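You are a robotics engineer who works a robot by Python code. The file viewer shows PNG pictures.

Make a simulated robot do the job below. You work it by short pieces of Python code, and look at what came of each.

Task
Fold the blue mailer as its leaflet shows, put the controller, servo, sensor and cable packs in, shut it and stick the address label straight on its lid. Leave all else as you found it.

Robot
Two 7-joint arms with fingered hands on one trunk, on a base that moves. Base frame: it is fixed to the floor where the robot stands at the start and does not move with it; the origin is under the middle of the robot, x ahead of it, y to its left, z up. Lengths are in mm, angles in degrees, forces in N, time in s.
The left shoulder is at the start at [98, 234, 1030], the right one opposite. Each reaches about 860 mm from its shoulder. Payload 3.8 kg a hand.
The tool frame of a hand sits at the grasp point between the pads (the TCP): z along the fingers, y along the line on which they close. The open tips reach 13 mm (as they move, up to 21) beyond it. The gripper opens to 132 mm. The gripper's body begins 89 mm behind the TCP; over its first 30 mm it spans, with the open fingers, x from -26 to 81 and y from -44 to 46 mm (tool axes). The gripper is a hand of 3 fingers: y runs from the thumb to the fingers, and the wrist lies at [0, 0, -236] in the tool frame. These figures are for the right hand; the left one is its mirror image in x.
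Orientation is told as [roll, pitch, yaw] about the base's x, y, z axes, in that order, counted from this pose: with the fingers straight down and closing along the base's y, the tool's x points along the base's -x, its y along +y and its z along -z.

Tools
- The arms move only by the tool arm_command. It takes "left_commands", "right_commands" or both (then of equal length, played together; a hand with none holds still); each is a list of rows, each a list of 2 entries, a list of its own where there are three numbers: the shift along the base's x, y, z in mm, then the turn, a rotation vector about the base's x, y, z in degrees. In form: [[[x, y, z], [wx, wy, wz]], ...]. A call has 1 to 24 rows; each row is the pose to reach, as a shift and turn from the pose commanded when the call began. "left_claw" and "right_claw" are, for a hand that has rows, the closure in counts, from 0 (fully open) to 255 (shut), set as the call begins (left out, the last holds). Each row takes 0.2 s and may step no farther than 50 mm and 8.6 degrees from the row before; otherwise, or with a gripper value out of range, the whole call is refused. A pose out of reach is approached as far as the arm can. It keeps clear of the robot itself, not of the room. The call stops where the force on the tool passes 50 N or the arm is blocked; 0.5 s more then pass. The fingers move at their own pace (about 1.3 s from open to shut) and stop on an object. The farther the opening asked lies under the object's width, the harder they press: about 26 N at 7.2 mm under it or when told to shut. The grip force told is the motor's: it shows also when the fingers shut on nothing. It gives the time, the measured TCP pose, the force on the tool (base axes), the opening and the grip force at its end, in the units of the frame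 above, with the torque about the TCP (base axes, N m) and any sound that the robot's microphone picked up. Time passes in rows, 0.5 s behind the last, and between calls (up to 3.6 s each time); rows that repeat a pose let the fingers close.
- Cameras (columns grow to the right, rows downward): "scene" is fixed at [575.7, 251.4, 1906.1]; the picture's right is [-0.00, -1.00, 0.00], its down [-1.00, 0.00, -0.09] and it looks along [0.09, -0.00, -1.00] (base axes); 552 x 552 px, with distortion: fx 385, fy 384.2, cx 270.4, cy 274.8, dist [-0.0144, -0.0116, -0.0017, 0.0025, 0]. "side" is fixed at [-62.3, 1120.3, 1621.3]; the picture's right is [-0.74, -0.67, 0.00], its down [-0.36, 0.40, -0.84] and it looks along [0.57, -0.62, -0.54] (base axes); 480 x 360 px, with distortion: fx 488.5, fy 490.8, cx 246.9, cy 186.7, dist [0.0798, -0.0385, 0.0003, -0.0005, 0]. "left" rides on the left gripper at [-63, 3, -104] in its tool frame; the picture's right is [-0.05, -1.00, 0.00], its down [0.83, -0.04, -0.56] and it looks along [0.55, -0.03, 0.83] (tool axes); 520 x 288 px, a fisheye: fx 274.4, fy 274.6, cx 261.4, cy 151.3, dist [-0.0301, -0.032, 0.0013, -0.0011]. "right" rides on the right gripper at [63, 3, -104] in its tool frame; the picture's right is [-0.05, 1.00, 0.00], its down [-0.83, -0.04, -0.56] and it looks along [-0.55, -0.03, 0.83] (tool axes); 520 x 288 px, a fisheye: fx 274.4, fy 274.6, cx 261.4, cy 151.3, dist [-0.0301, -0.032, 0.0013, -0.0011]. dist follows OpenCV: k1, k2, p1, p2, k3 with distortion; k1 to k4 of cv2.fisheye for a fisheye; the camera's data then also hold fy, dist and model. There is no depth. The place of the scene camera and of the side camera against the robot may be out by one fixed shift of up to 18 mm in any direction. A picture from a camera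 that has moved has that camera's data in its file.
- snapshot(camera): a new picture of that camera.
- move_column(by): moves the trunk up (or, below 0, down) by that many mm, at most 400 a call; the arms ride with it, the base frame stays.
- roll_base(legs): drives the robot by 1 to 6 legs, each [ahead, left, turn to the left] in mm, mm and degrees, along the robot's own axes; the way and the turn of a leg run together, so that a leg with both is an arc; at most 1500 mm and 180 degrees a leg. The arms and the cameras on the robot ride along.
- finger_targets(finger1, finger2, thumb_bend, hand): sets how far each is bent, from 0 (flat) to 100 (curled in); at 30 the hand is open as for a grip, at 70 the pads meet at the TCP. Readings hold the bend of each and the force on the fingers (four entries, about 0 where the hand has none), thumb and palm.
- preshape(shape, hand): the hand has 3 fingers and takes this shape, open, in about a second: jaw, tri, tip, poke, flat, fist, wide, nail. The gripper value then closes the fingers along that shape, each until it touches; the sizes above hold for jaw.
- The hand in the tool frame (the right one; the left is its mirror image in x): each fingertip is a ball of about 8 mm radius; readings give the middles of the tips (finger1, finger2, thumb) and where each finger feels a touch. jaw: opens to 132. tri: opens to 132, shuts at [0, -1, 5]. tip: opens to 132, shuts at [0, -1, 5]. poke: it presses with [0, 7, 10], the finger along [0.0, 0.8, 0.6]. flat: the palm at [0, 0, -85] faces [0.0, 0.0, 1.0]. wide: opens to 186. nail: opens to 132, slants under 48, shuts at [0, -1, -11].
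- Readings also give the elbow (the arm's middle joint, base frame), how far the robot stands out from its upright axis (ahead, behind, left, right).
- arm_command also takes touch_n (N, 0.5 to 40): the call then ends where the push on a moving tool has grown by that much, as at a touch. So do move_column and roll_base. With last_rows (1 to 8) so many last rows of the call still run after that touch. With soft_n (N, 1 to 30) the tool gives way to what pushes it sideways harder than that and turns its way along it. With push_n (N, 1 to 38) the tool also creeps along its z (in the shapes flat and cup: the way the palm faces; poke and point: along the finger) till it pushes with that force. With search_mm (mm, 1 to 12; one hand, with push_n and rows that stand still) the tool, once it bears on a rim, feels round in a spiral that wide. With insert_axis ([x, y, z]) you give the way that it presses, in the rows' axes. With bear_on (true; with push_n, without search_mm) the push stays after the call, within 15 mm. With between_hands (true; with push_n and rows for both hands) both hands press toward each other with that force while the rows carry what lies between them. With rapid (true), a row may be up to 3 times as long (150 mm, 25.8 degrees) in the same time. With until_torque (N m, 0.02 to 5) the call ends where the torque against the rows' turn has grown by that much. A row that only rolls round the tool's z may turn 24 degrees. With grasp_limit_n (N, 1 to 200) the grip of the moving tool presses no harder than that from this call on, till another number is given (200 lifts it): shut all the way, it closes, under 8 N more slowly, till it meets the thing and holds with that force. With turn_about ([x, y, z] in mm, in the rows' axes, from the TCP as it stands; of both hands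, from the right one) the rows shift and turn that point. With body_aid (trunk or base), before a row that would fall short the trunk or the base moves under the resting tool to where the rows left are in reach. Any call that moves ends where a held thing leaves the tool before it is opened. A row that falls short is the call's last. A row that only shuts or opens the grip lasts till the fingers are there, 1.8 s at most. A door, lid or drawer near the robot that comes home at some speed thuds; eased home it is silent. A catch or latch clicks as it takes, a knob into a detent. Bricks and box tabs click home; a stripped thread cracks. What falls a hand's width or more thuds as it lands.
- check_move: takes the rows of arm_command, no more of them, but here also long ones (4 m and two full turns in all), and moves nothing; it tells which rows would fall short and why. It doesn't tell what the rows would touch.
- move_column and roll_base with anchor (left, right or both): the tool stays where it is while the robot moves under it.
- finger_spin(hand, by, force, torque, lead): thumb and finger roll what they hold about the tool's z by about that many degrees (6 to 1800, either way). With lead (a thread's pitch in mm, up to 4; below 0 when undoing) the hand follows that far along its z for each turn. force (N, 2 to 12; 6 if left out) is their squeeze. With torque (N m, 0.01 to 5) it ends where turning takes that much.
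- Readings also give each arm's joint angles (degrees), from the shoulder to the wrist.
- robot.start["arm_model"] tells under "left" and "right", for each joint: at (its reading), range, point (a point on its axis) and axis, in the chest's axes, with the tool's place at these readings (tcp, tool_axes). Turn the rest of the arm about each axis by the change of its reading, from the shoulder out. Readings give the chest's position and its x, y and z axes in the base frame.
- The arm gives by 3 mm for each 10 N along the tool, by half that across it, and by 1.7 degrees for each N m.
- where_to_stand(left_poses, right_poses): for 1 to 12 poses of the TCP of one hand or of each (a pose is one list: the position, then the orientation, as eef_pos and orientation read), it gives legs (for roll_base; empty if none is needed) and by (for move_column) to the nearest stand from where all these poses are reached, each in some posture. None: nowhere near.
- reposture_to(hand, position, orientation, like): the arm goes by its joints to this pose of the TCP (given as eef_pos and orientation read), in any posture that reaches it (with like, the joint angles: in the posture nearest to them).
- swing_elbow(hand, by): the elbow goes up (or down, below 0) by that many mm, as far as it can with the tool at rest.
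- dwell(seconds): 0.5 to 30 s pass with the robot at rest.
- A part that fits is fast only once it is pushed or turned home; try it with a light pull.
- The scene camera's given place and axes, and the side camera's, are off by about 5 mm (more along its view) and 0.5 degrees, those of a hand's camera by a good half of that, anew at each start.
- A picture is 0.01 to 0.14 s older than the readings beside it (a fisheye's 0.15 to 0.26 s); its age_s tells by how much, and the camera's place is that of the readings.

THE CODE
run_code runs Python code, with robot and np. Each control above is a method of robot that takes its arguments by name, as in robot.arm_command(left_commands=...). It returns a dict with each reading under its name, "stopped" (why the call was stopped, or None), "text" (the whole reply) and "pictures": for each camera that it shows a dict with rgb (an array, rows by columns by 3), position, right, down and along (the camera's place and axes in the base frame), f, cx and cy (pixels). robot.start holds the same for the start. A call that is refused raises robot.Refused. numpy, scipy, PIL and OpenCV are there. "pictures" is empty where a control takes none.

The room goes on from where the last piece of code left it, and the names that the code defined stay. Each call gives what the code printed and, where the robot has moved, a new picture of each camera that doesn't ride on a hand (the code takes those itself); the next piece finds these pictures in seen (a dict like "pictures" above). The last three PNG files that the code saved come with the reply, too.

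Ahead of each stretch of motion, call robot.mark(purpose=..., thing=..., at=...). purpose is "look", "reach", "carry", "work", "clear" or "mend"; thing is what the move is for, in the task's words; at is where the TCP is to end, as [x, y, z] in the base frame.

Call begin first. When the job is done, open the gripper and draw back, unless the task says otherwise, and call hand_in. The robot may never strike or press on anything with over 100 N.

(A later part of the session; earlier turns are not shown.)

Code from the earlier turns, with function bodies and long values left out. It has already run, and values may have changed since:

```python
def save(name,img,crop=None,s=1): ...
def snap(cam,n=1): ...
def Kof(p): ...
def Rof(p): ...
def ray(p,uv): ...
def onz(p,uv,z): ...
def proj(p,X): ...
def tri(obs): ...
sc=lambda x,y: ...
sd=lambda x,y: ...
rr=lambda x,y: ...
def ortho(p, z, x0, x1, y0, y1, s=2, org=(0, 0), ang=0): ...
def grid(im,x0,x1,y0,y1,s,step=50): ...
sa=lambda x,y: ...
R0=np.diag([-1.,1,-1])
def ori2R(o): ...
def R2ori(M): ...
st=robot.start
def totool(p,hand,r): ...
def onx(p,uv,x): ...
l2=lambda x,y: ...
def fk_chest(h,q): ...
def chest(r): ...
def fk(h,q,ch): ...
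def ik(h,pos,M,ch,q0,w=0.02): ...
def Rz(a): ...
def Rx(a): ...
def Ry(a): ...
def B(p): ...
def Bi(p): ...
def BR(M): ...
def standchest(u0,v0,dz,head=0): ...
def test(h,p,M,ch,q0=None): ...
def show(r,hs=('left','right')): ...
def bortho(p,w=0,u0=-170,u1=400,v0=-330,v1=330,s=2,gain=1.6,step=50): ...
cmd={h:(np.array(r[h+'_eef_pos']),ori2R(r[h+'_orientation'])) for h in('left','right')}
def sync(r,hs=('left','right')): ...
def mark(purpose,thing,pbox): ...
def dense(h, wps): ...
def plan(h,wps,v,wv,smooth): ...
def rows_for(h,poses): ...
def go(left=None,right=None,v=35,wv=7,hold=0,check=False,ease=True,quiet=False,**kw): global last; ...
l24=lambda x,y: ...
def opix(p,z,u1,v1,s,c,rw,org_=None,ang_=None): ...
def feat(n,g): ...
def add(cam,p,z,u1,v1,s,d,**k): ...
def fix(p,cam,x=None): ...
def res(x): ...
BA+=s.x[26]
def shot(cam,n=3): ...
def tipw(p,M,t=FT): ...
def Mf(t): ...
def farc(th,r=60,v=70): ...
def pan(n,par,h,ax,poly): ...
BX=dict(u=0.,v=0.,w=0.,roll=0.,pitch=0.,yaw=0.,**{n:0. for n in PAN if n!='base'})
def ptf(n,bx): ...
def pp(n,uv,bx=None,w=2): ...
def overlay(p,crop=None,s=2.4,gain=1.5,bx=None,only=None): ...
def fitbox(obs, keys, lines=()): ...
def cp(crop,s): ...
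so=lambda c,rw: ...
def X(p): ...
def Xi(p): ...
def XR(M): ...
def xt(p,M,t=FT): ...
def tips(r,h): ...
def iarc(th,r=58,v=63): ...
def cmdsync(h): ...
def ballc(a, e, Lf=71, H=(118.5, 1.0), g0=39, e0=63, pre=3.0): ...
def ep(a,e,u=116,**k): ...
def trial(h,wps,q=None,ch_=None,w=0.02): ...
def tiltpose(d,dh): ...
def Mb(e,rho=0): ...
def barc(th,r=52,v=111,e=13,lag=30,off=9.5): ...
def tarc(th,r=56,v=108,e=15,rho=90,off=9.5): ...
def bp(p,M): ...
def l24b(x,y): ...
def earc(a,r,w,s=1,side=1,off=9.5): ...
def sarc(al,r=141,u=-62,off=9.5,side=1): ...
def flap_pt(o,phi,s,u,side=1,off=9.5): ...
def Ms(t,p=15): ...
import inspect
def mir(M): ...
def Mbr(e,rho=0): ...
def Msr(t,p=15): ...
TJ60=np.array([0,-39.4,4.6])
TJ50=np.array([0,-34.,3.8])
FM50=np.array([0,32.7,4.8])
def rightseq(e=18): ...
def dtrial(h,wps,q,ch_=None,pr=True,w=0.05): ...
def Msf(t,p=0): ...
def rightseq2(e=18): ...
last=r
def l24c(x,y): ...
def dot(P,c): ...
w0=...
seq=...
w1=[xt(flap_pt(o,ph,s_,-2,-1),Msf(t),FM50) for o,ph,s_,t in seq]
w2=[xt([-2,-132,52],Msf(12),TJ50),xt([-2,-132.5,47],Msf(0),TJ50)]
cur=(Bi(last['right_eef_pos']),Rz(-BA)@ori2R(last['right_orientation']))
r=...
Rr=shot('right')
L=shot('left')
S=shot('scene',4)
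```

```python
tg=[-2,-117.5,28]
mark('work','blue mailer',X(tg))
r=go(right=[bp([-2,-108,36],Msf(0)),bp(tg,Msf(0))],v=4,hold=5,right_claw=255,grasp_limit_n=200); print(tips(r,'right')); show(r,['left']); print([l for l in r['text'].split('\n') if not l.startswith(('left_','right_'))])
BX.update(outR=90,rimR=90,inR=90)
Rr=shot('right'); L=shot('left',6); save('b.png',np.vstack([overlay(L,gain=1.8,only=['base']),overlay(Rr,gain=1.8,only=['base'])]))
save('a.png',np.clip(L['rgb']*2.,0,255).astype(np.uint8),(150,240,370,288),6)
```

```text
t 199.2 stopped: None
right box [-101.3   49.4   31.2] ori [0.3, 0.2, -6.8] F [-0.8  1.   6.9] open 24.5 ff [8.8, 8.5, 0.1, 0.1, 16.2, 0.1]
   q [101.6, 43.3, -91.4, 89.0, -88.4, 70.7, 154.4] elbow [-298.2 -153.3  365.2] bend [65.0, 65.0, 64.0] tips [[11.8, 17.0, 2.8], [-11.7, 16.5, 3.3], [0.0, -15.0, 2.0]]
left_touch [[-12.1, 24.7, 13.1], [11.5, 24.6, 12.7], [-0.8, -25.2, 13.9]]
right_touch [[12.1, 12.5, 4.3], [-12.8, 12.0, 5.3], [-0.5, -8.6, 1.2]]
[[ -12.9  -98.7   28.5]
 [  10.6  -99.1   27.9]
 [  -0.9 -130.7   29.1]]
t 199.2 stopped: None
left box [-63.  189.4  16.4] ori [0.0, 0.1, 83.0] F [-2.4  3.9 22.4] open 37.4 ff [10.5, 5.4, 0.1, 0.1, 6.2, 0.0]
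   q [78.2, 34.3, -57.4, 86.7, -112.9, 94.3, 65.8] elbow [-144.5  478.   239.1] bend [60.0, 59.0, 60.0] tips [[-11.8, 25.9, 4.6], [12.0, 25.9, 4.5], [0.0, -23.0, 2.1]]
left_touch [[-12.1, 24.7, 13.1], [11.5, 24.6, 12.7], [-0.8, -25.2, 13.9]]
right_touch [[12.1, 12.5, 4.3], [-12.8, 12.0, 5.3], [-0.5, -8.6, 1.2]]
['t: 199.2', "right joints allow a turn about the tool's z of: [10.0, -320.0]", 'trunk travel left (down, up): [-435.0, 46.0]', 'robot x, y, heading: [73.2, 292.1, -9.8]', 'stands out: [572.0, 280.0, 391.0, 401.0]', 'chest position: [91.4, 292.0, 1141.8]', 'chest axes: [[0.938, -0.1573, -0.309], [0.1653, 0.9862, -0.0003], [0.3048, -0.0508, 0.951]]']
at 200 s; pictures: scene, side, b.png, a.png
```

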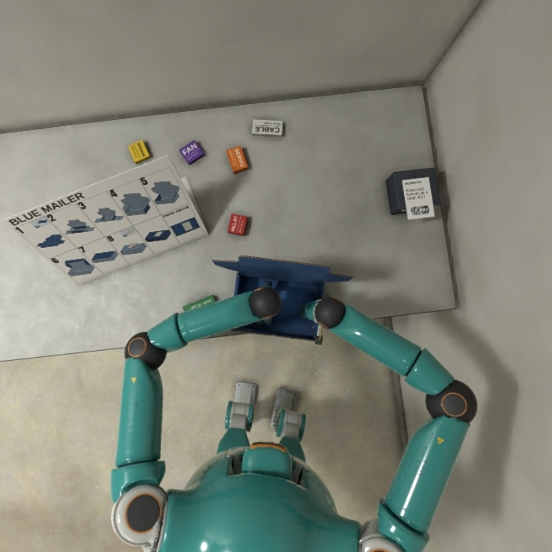

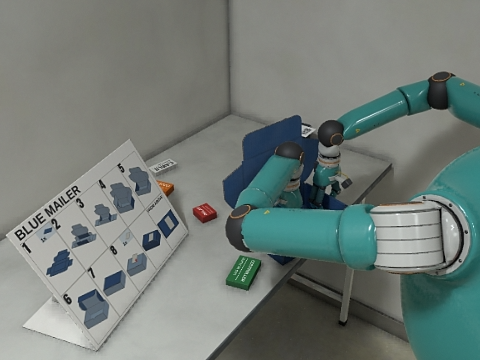

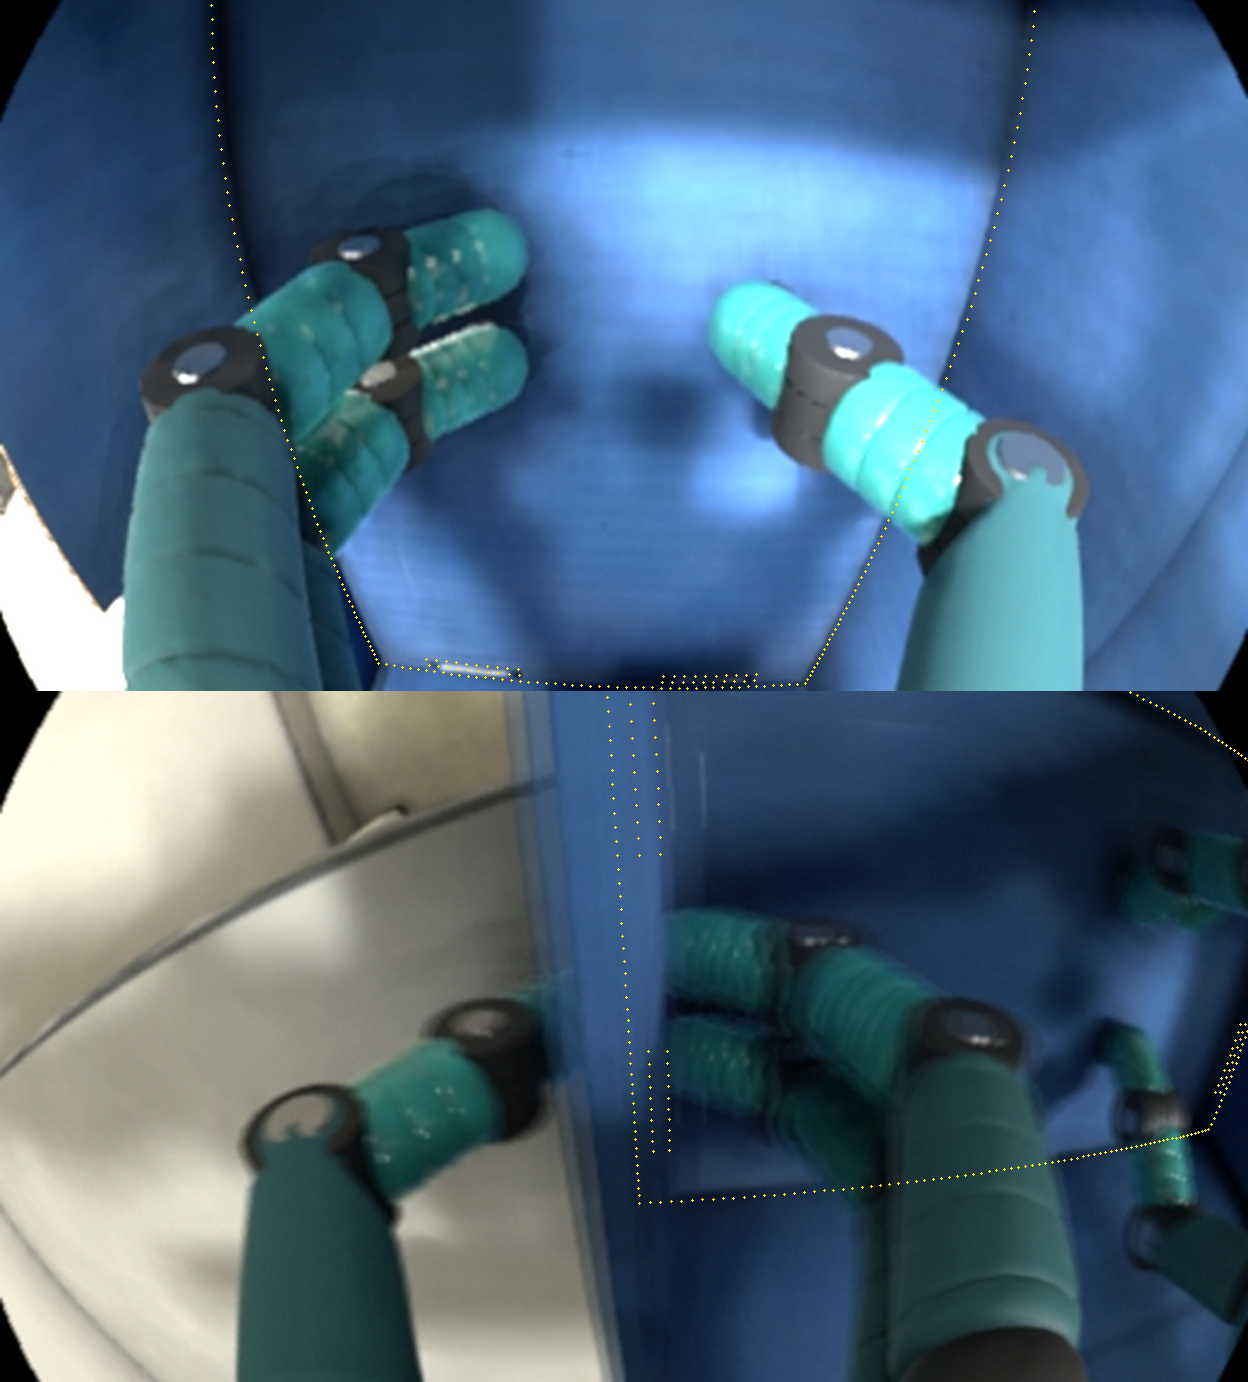

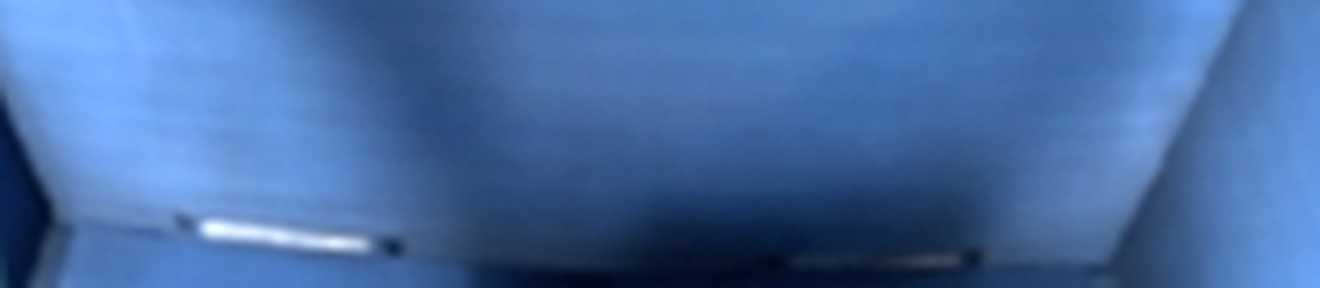

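```python
rs=robot.snapshot(camera='right'); print(rs['text'][:1500])
Rr=shot('right'); L=shot('left',6); save('b.png',np.vstack([overlay(L,gain=1.8,only=['base']),overlay(Rr,gain=1.8,only=['base'])]))
save('a.png',np.clip(L['rgb']*2.,0,255).astype(np.uint8),(150,240,370,288),6)
S=shot('scene',6); save('c.png',overlay(S,(190,230,410,370),6,1.3))
```

```text
taken
at 200 s; pictures: b.png, a.png, c.png
```

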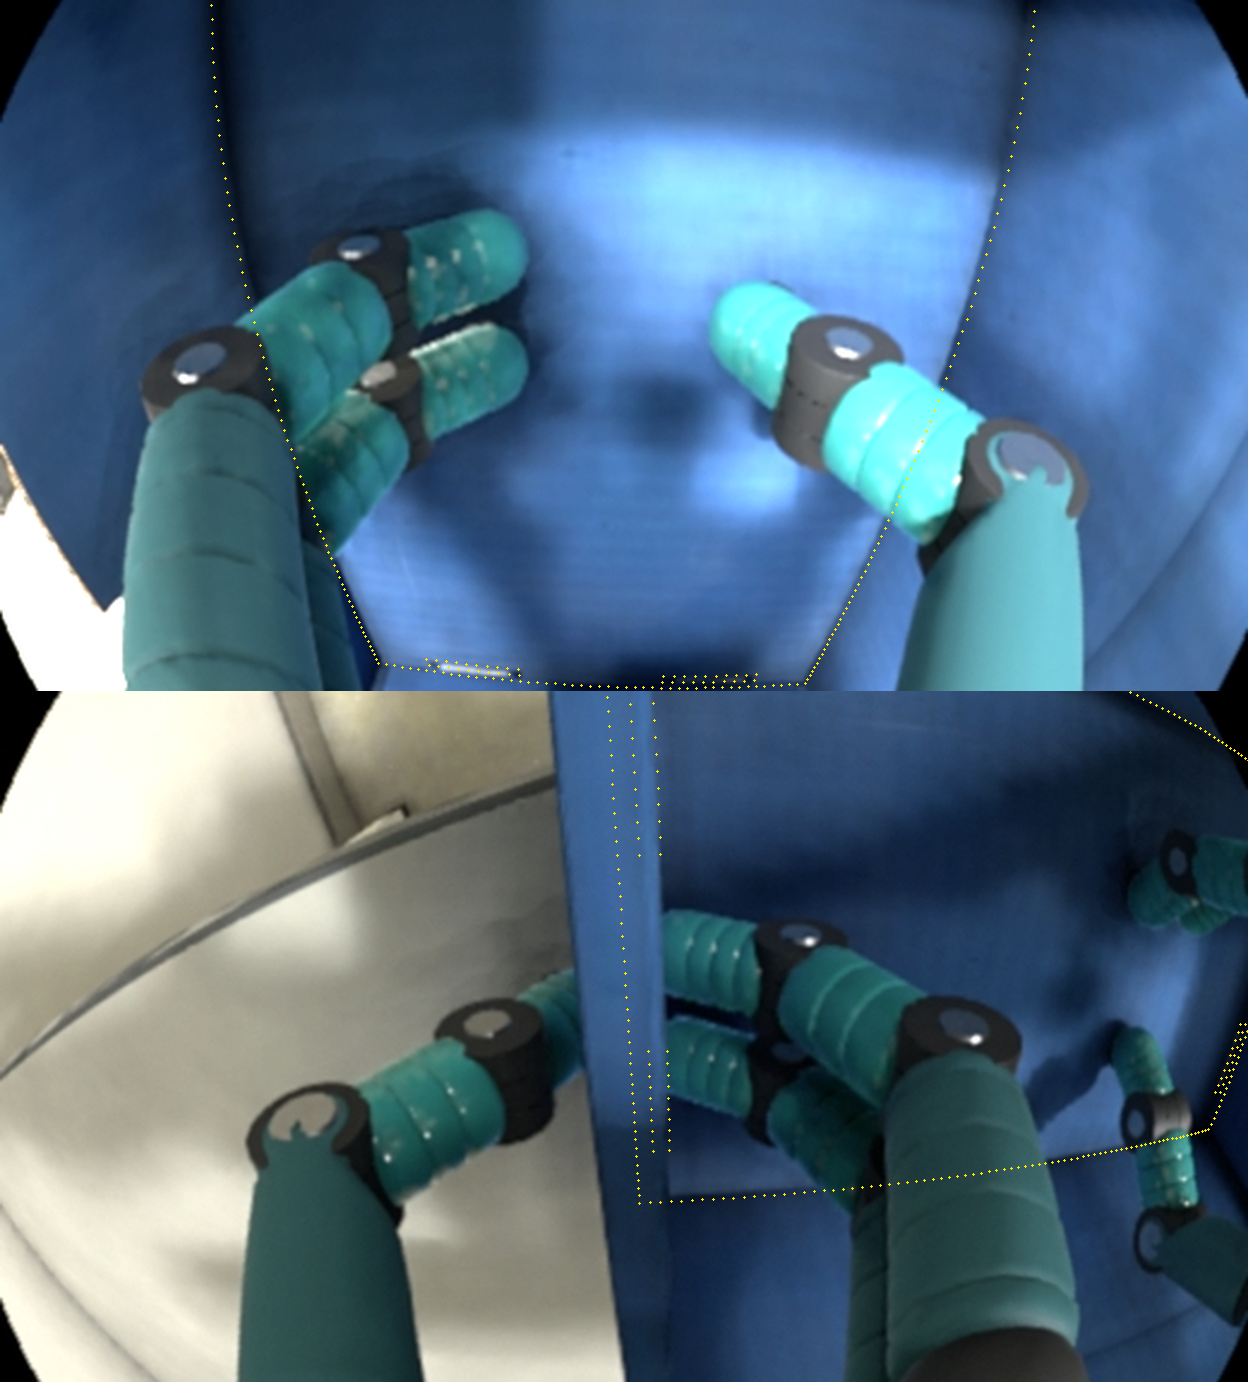

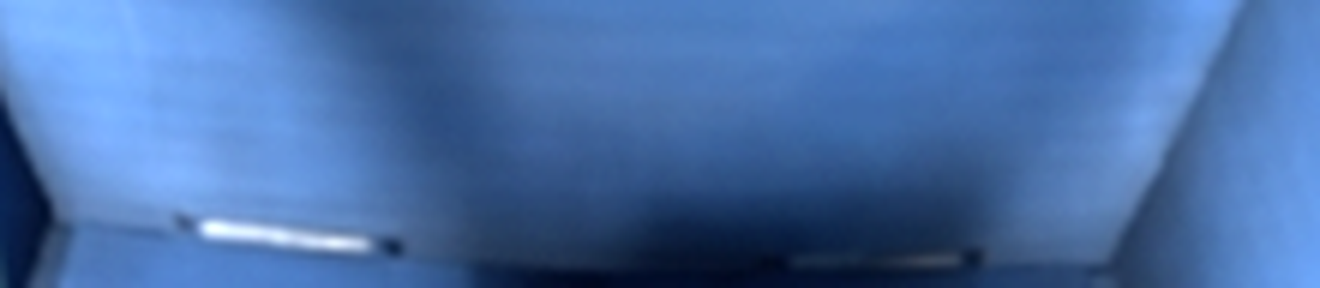

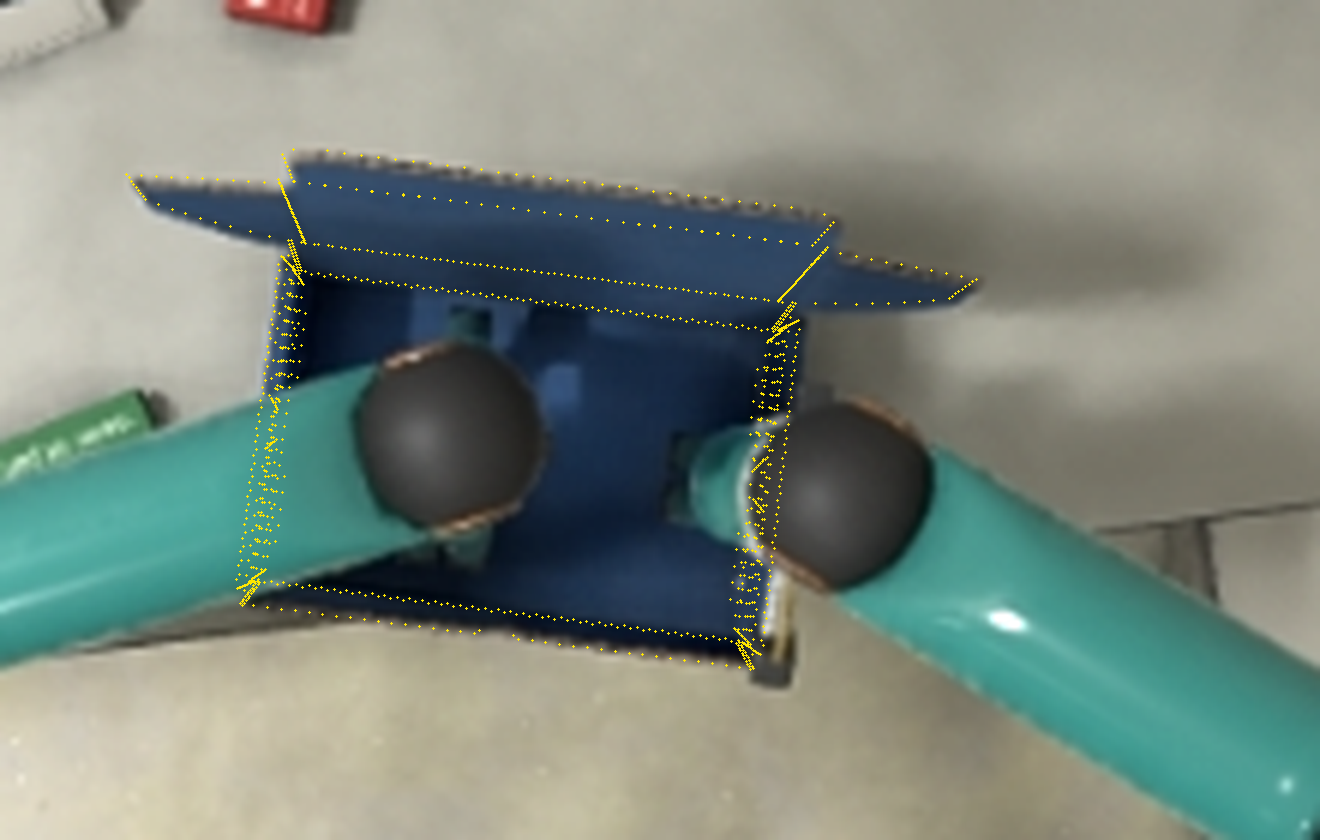

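```python
print(st['chest position'],st['chest axes'],st['stands out'],st['trunk travel left (down, up)'])
for h in('left','right'):
    print(h,Bi(fk(h,last[h+'_joint angles'],chest(last))[2]).round())
S=shot('scene',8); D=shot('side',8)
save('a.png',bortho(S,22,100,580,40,600,2.4,1.25,40))
save('b.png',D['rgb'],None,2.8)
save('c.png',bortho(S,68,80,320,-380,-160,4,1.1,20))
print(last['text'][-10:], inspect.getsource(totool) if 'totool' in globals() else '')
```

```text
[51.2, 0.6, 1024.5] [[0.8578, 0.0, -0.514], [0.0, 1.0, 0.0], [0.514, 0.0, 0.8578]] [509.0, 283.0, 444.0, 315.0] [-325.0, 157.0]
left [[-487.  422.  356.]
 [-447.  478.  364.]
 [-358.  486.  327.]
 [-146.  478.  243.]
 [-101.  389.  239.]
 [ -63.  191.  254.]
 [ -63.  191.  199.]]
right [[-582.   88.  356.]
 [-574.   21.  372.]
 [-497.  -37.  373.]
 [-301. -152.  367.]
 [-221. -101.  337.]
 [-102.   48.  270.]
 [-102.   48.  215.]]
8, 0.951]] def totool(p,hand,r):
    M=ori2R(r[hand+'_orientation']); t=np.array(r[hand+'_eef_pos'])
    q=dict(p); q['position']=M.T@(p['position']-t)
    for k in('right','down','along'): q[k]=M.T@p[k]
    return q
at 200 s; pictures: a.png, b.png, c.png
```

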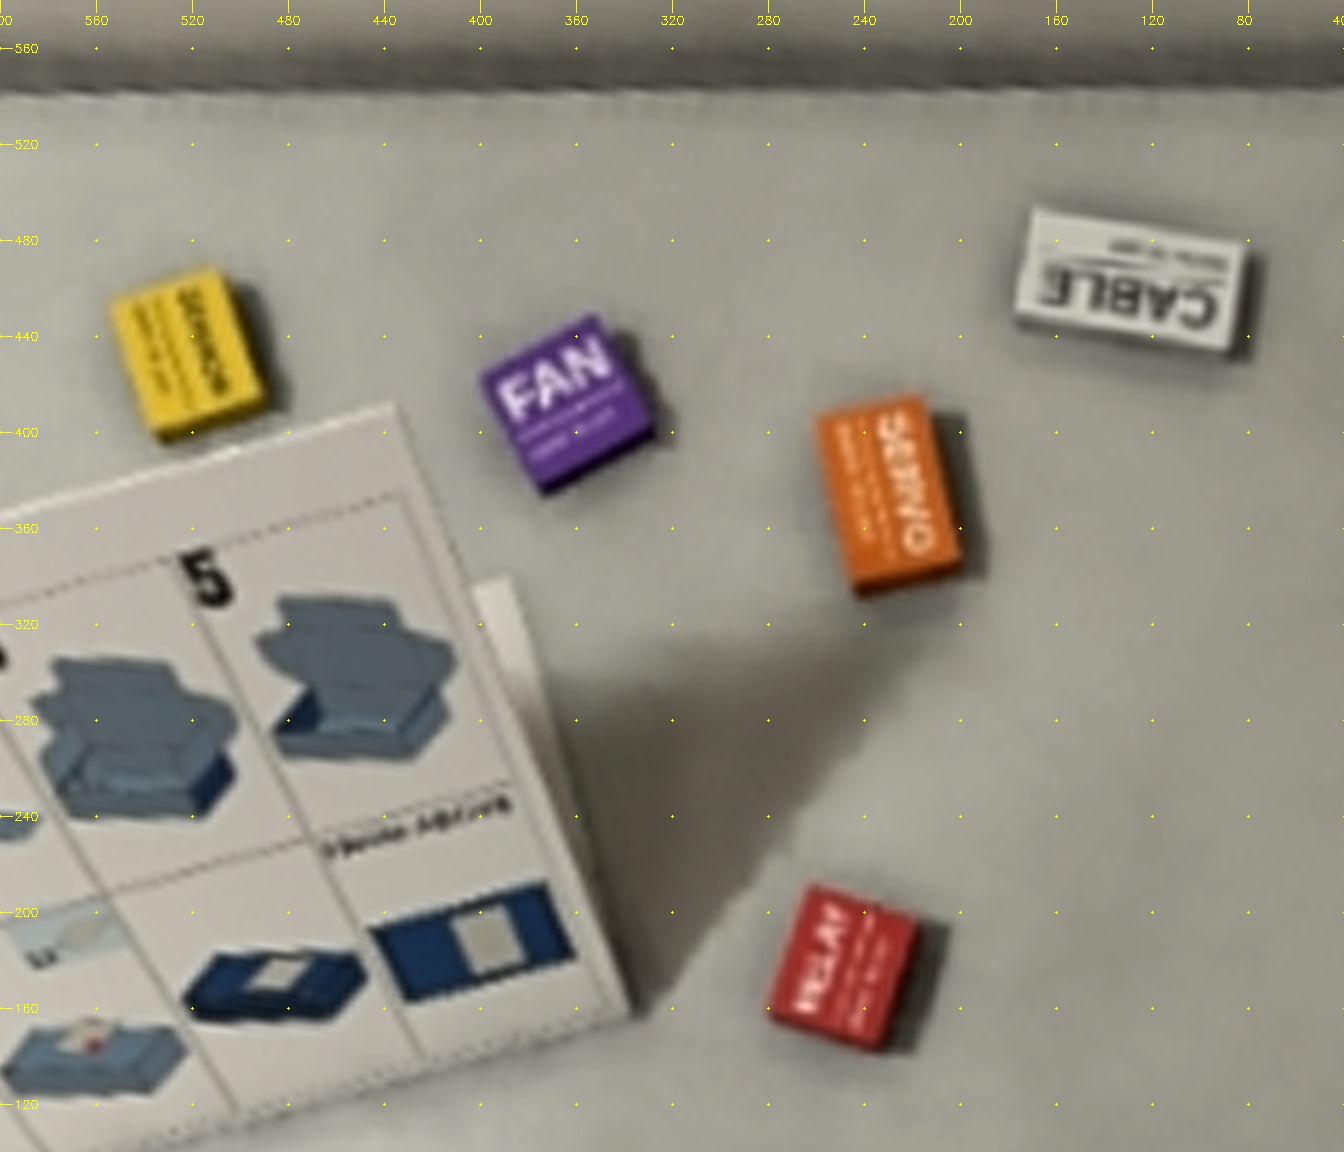

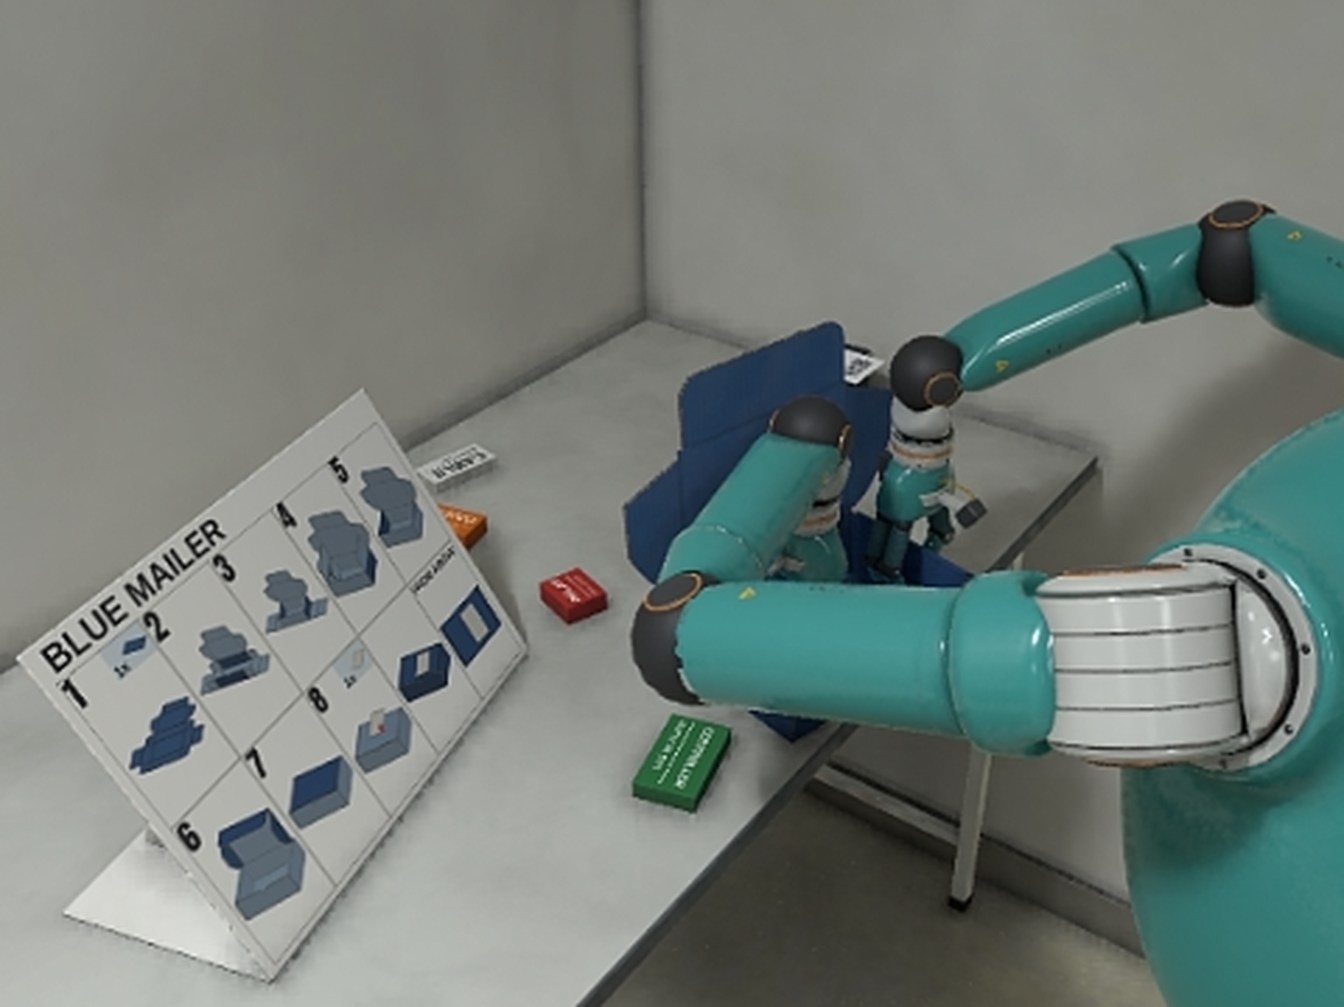

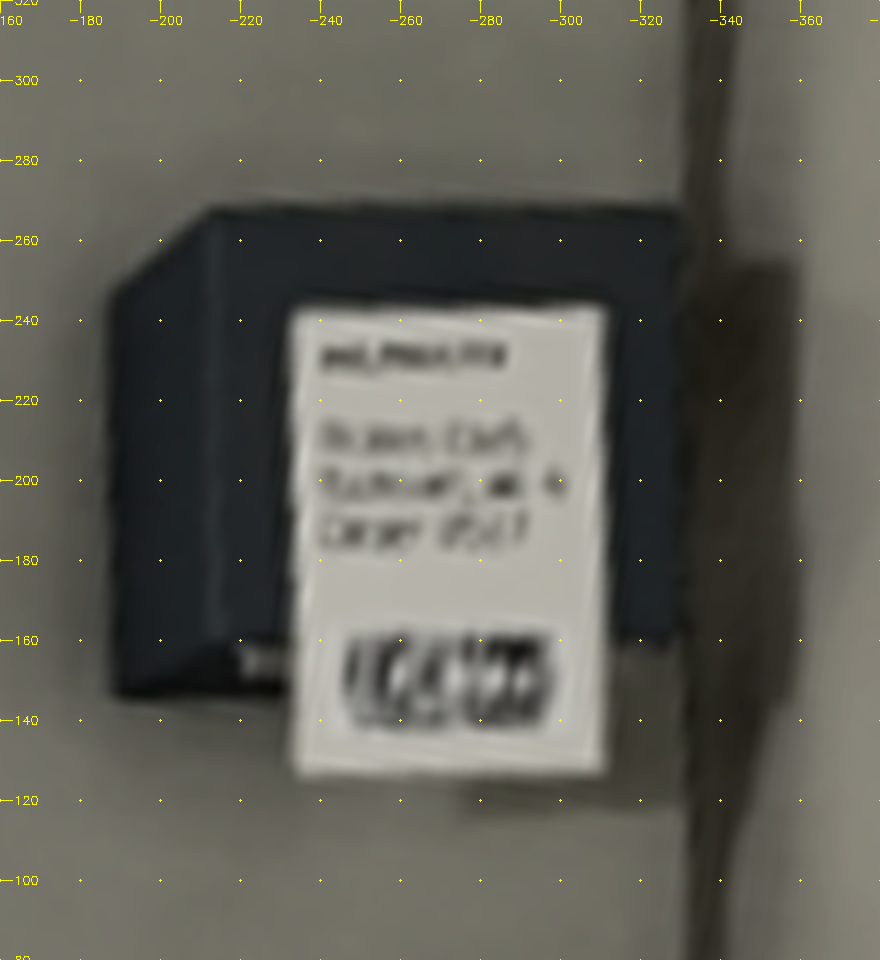

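```python
def pose(p,M): return [*map(float,B(p).round(1)),*map(float,np.round(R2ori(BR(M)),1))]
def basenow(r):
    x,y,h=r['robot x, y, heading']; return Bi([x,y,780])[:2],h-BA
print(basenow(last))
def legs2(res):
    x,y,h=last['robot x, y, heading']; print(res['text'])
sens=np.array([435,522,12.]); 
for nm,ps in (('sensor vert',[pose(sens,Rz(20.7)@R0)]),('sensor vert+above',[pose(sens,Rz(20.7)@R0),pose(sens+[0,-60,200],Rz(20.7)@R0)]),('servo vert',[pose([377,230,12],Rz(14)@R0)]),('cable vert',[pose([465,129,12],Rz(82)@R0)])):
    res=robot.where_to_stand(left_poses=ps); print(nm,res['text'])
res=robot.where_to_stand(right_poses=[pose([465,129,12],Rz(82)@R0)]); print(res['text'])
```

```text
(array([-571.2,  262.5]), np.float64(-16.169049776644737))
sensor vert legs: [[300.0, 225.0, 0.0], [0.0, 0.0, -15.0]]
by: 0.0
sensor vert+above legs: [[300.0, 225.0, 0.0], [0.0, 0.0, -15.0]]
by: 0.0
servo vert legs: [[225.0, 0.0, 0.0], [0.0, 0.0, -30.0]]
by: -100.0
cable vert legs: [[375.0, -225.0, 0.0], [0.0, 0.0, -30.0]]
by: 0.0
legs: [[300.0, 225.0, 0.0], [0.0, 0.0, 60.0]]
by: 0.0
at 200 s; pictures: scene, side
```

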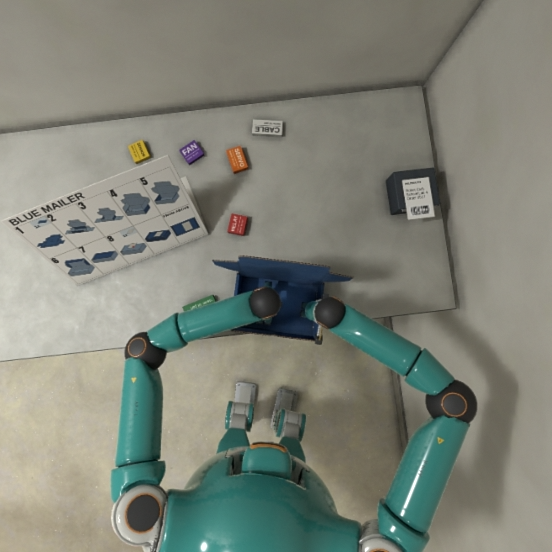

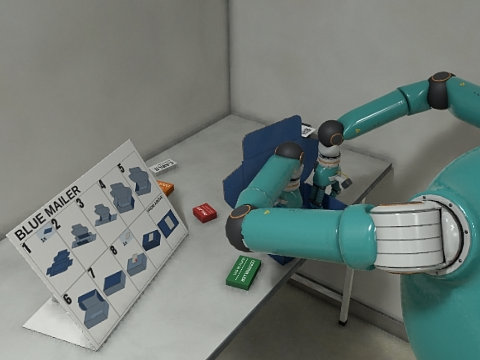

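```python
def stand_of(res):
    if res.get('legs') is None: return None
    p,h=basenow(last); p=p.copy()
    for a,l,t in res['legs']: p=p+(Rz(h)@[a,l,0])[:2]; h+=t
    return p.round(),round(h),res['by']
for uu in (400,480,560,640,760):
    res=robot.where_to_stand(left_poses=[pose([uu,400,12],R0)]); print(uu,stand_of(res))
def opx(p,u_,v_,w_): return proj(p,B([u_,v_,w_]))
d28=cp((0,0),2.8)
TR=tri([(S,opx(S,411,437,22)),(D,d28(362,390))]); BRt=tri([(S,opx(S,156,338,22)),(D,d28(527,654))]); print(Bi(TR[0]),TR[1],Bi(BRt[0]),BRt[1])
bp_,hd=basenow(last)
def torob(P): return (Bi(P)-[*bp_,-780])@Rz(hd)
for px in((245,383),(287,391)): print('foot',torob(onz(S,[px],60)))
for z in (1000,1100,1200,1300): print(z,[torob(onz(S,[px],z)).round() for px in((265,443),(235,455),(205,472),(305,462),(330,485))])
ax=B([*bp_,0])
for px in((1122,775),(1125,850),(1142,950),(1170,1005)):
    d=ray(D,d28(*px))[0]; o=D['position']; t=-((o-ax)[:2]@d[:2])/(d[:2]@d[:2]); print('side tangent',torob(o+t*d).round())
```

```text
400 (array([-262.,  251.]), -31, 0.0)
480 (array([-241.,  323.]), -46, 0.0)
560 None
640 None
760 None
[302.4 379.3 268.6] [array([-0.1, -0.1]), array([0.1, 0. ])] [160.2 340.9   3.6] [array([-0.1, -0.1]), array([0.1, 0. ])]
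foot [125.8 116.1  60. ]
foot [123.5 -86.2  60. ]
1000 [array([ 185.,   14., 1000.]), array([ 146.,   78., 1000.]), array([  96.,  139., 1000.]), array([ 159.,  -84., 1000.]), array([ 118., -149., 1000.])]
1100 [array([ 219.,   18., 1100.]), array([ 184.,   75., 1100.]), array([ 139.,  130., 1100.]), array([ 195.,  -69., 1100.]), array([ 159., -127., 1100.])]
1200 [array([ 253.,   22., 1200.]), array([ 222.,   72., 1200.]), array([ 183.,  120., 1200.]), array([ 232.,  -54., 1200.]), array([ 200., -105., 1200.])]
1300 [array([ 286.,   27., 1300.]), array([ 260.,   69., 1300.]), array([ 226.,  111., 1300.]), array([ 269.,  -39., 1300.]), array([ 241.,  -83., 1300.])]
side tangent [141.  81. 909.]
side tangent [131.  73. 834.]
side tangent [108.  55. 730.]
side tangent [ 83.  39. 676.]
at 200 s; pictures: scene, side
```

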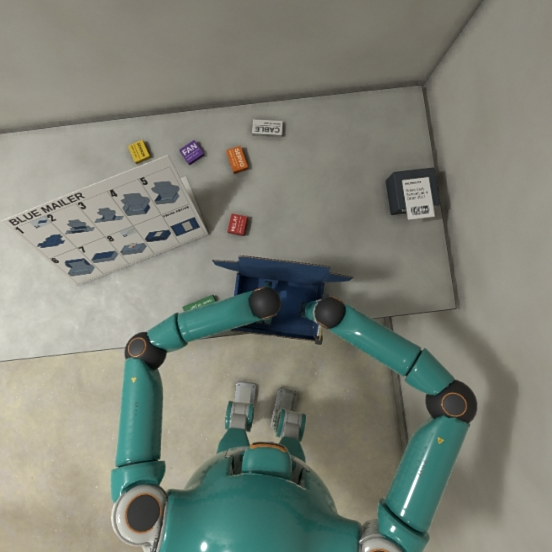

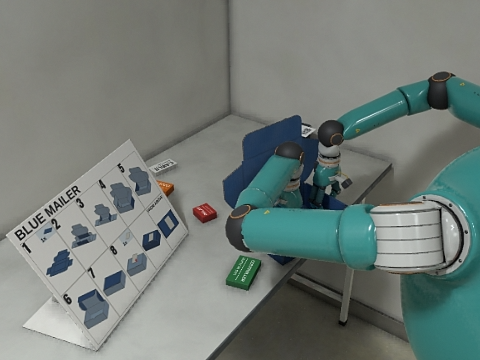

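```python
cmdsync('left')
p0=Bi(last['left_eef_pos'])
ctl=np.array([-62.5,379,16]); Mc=Rz(106.5)@R0
wl=[(p0+[0,5,70],None),(p0+[0,45,105],Rz(84)@R0),([-62,320,105],Rz(98)@R0),(ctl+[0,0,62],Mc)]
prr=Xi(Bi(last['right_eef_pos'])); print(prr)
wr=[bp([-1.5,-116.5,31],Msf(0))]
go(left=wl,right=wr,v=30,check=True)
cur=lambda h:(Bi(last[h+'_eef_pos']),Rz(-BA)@ori2R(last[h+'_orientation']))
ch=chest(last); dtrial('left',[cur('left')]+wl+[(ctl,Mc)],last['left_joint angles'])
mark('reach','controller pack',wl[-1][0])
r=go(left=wl,right=wr,v=32); print([l for l in r['text'].split('\n') if not l.startswith(('left_','right_'))])
L=shot('left',4); S=shot('scene',4); D=shot('side',4); save('b.png',L['rgb'],None,2.4); save('a.png',overlay(S,(160,230,380,370),6,1.3))
```

```text
left commanded [-62.  190.4   6. ] measured [-63.  189.4  16.4]
[  -1.  -115.7   31.2]
every row is in reach
left fingertips at the last pose, as now bent (base frame): [[537.0, 465.0, 854.0], [546.0, 443.0, 854.0], [587.0, 473.0, 855.0]]
right fingertips at the last pose, as now bent (base frame): [[552.0, 143.0, 809.0], [576.0, 140.0, 809.0], [562.0, 121.0, 811.0]]
left [-63. 189.  16.] [  78.   34.  -58.   86. -113.   94.   66.] 0.0 wrist [-63. 190. 253.] elbow [-147.  477.  243.]
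Traceback (most recent call last):
  File "code99", line 9, in <module>
    ch=chest(last); dtrial('left',[cur('left')]+wl+[(ctl,Mc)],last['left_joint angles'])
                    ~~~~~~^^^^^^^^^^^^^^^^^^^^^^^^^^^^^^^^^^^^^^^^^^^^^^^^^^^^^^^^^^^^^^
  File "code79", line 4, in dtrial
    n=1 if prev is None else max(1,int(max(np.linalg.norm(p-prev[0])/30,np.degrees(Ro.from_matrix(M@prev[1].T).magnitude())/8)))
                                                                                                  ~^~~~~~~~~~
ValueError: matmul: Input operand 0 does not have enough dimensions (has 0, gufunc core with signature (n?,k),(k,m?)->(n?,m?) requires 1)
at 200 s; pictures: scene, side
```

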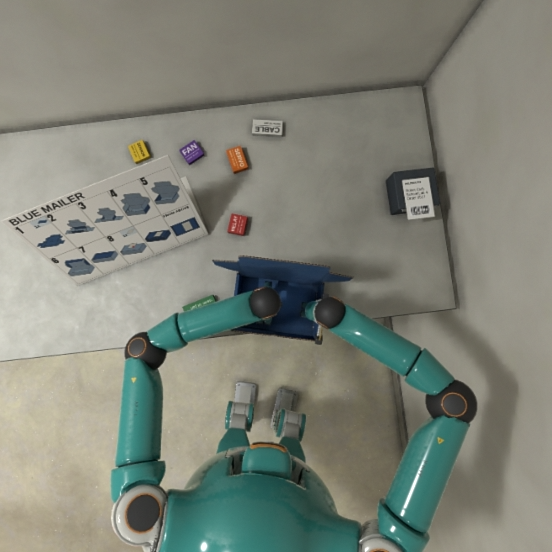

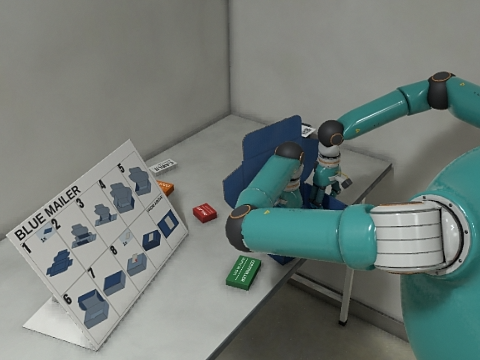

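```python
M0=Rz(-BA)@cmd['left'][1]
wl=[(p0+[0,5,65],M0),(p0+[0,45,95],Rz(84)@R0),(np.array([-62,320,105.]),Rz(98)@R0),(ctl+[0,0,62],Mc)]
dtrial('left',[cur('left')]+wl+[(ctl,Mc)],last['left_joint angles'])
mark('reach','controller pack',wl[-1][0])
r=go(left=wl,right=wr,v=32); print([l for l in r['text'].split('\n') if not l.startswith(('left_','right_'))])
L=shot('left',4); S=shot('scene',4); D=shot('side',4); save('b.png',L['rgb'],None,2.4); save('a.png',overlay(S,(160,230,380,370),6,1.3))
```

```text
left [-63. 189.  16.] [  78.   34.  -58.   86. -113.   94.   66.] 0.0 wrist [-63. 190. 253.] elbow [-147.  477.  243.]
left [-63. 194.  81.] [  82.   37.  -54.   91. -108.  100.   68.] 0.0 wrist [-62. 195. 318.] elbow [-136.  481.  272.]
left [-63. 234. 111.] [  81.   43.  -50.   97. -104.  104.   75.] 0.0 wrist [-63. 234. 348.] elbow [-136.  517.  284.]
left [-62. 320. 105.] [  73.   56.  -45.  107. -102.  103.   85.] 0.0 wrist [-62. 320. 341.] elbow [-157.  597.  282.]
left [-62. 379.  78.] [  64.   64.  -42.  111. -103.   98.   88.] 0.0 wrist [-62. 379. 314.] elbow [-186.  649.  279.]
left [-62. 379.  16.] [  60.   61.  -46.  108. -109.   92.   86.] 0.0 wrist [-62. 379. 252.] elbow [-195.  647.  251.]
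t 202.2 stopped: None
left box [-63.  380.   77.1] ori [-0.2, -0.3, 112.7] F [-0.6 -0.1 -0.2] open 39.3 ff [0.1, 0.0, 0.1, 0.1, 0.1, 0.1]
   q [70.2, 68.2, -50.8, 111.6, -99.3, 92.3, 89.2] elbow [-175.1  654.3  311.7] bend [58.0, 58.0, 58.0] tips [[-12.6, 27.4, 6.1], [12.3, 28.0, 7.4], [0.5, -28.8, 4.3]]
right box [-101.6   47.3   30.8] ori [0.1, 0.3, -6.9] F [ 0.3 -0.7  1.4] open 14.8 ff [9.7, 8.7, 0.0, 0.1, 18.5, 0.0]
   q [101.6, 43.3, -91.5, 89.1, -88.4, 70.8, 154.4] elbow [-298.8 -156.2  365.5] bend [70.0, 69.0, 67.0] tips [[12.1, 9.7, 3.5], [-12.2, 11.3, 2.7], [0.0, -9.7, 1.3]]
right_touch [[10.6, 4.6, 3.3], [-11.9, 5.4, 3.1], [0.7, -4.2, 0.5]]
['t: 202.2', "left joints allow a turn about the tool's z of: [260.0, -80.0]", "right joints allow a turn about the tool's z of: [20.0, -320.0]", 'trunk travel left (down, up): [-435.0, 46.0]', 'robot x, y, heading: [73.2, 292.1, -9.8]', 'stands out: [557.0, 280.0, 551.0, 402.0]', 'chest position: [93.9, 291.3, 1140.3]', 'chest axes: [[0.9377, -0.1571, -0.31], [0.1653, 0.9863, 0.0001], [0.3057, -0.0513, 0.9507]]']
at 202 s; pictures: scene, side, b.png, a.png
```

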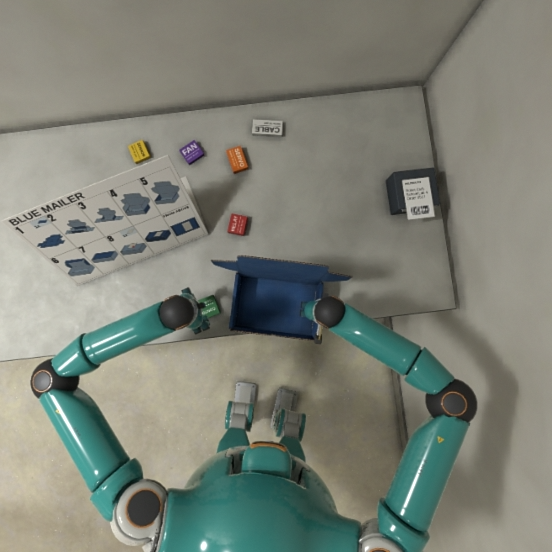

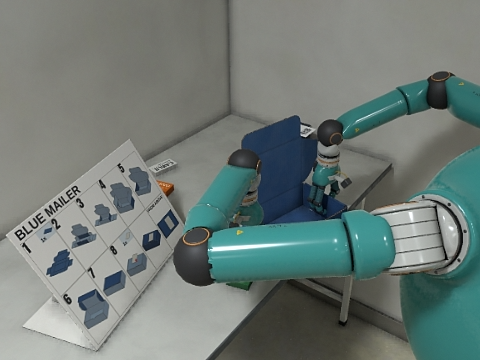

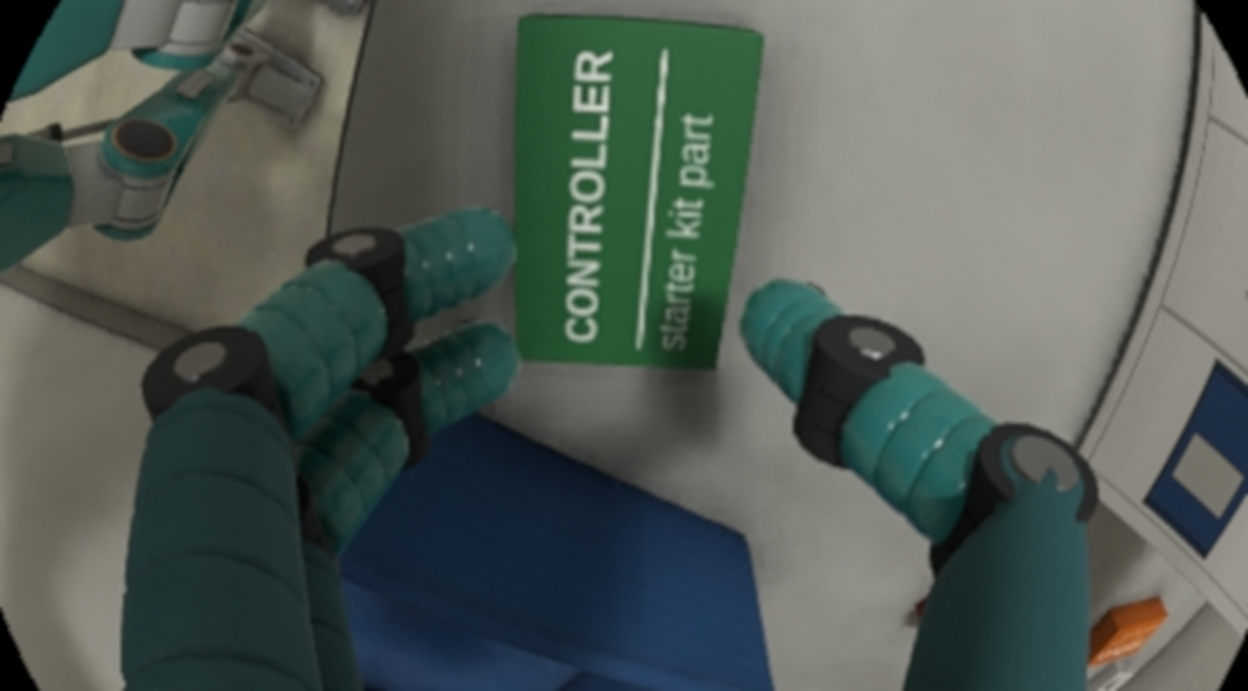

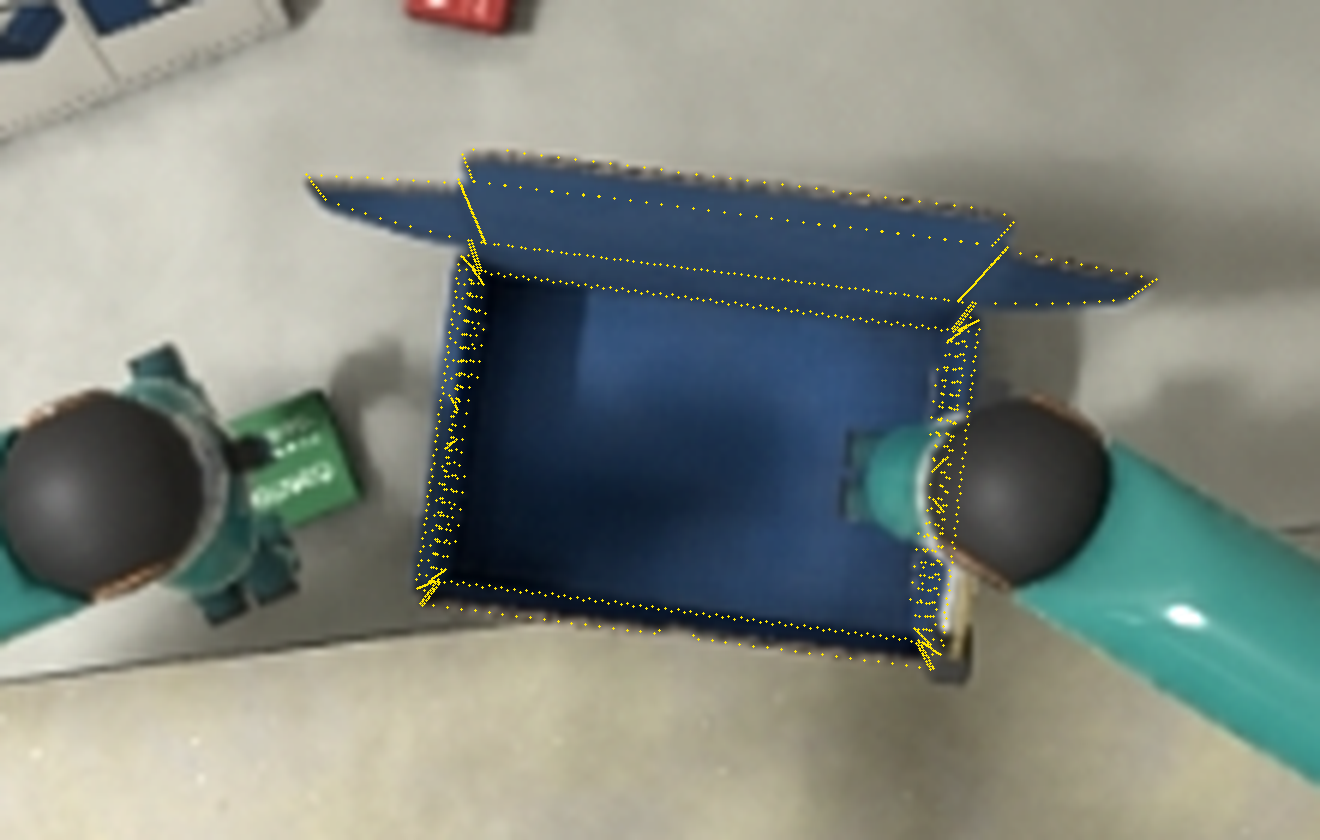

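```python
cs_=cp((160,230),6)
for lp,sp in(((716,368),(322,389)),((518,361),(357,497))):
    P_,e_=tri([(L,l24(*lp)),(S,cs_(*sp))]); print(Bi(P_),e_)
def rect(pic,pxs,h):
    C=Bi(onz(pic,[l24(*p) for p in pxs],780+h)); c=C.mean(0); a=(C[1]-C[0]+C[2]-C[3])/2; b=(C[3]-C[0]+C[2]-C[1])/2
    print('h',h,'centre',c,'side01',np.linalg.norm(a).round(1),np.degrees(np.arctan2(a[1],a[0])).round(1),'side03',np.linalg.norm(b).round(1),np.degrees(np.arctan2(b[1],b[0])).round(1)); return c
for h in(17,20,23): rect(L,[(520,18),(763,38),(716,368),(518,361)],h)
print(Xi(Bi(onz(L,[l24(478,413),l24(745,534)],779))))
```

```text
[-22.  339.8  13.1] [array([ 0.3, -0. ]), array([0. , 0.1])]
[-77.2 327.1  19.8] [array([1.6, 0.4]), array([0.1, 0.4])]
h 17 centre [-63.7 379.1  17. ] side01 57.0 16.0 side03 94.4 -74.4
h 20 centre [-64.  380.1  20. ] side01 56.0 16.0 side03 92.6 -74.4
h 23 centre [-64.4 381.1  23. ] side01 54.9 16.0 side03 90.8 -74.4
[[-41.1 119.4  -1. ]
 [ 75.1 121.   -1. ]]
at 202 s; pictures: none, as the robot has not moved
```

```python
ctl=np.array([-63.7,379.3,15.5]); Mc=Rz(105.8)@R0
mark('reach','controller pack',ctl)
r=go(left=[(ctl,Mc)],v=17,left_claw=152,quiet=True); show(r,['left'])
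r=robot.arm_command(left_commands=[[[0,0,0],[0,0,0]]],left_claw=255,grasp_limit_n=12); last=r; show(r,['left'])
L=shot('left',2); save('b.png',L['rgb'],None,2.4)
```

```text
t 203.6 stopped: None
left box [-62.7 380.   15.4] ori [-0.2, -0.4, 112.3] F [-0.1 -0.4  0.7] open 74.7 ff [0.0, 0.1, 0.0, 0.0, 0.1, 0.0]
   q [65.3, 64.9, -54.3, 108.5, -106.0, 86.9, 87.4] elbow [-186.7  650.9  278.5] bend [47.0, 48.0, 48.0] tips [[-11.1, 45.5, 6.2], [11.3, 45.7, 5.7], [-0.4, -46.2, 4.4]]
right_touch [[11.0, 5.1, 2.5], [-12.1, 4.8, 2.7], [0.4, -4.4, 0.6]]
t 205.8 stopped: None
left box [-63.7 381.   14.7] ori [-0.2, -0.4, 112.2] F [-0.2  0.3 -0.2] open 52.7 ff [5.6, 5.6, 0.0, 0.0, 11.2, 0.0]
   q [65.3, 64.9, -54.2, 108.6, -105.9, 86.9, 87.5] elbow [-185.7  649.9  277.3] bend [54.0, 54.0, 54.0] tips [[-11.7, 33.6, 5.0], [11.9, 33.5, 4.8], [0.1, -35.1, 5.2]]
left_touch [[-10.8, 29.0, 5.6], [12.4, 28.3, 5.4], [0.4, -29.1, 3.3]]
right_touch [[10.7, 4.3, 3.7], [-12.0, 5.2, 2.8], [-0.1, -3.7, 1.7]]
at 206 s; pictures: scene, side, b.png
```

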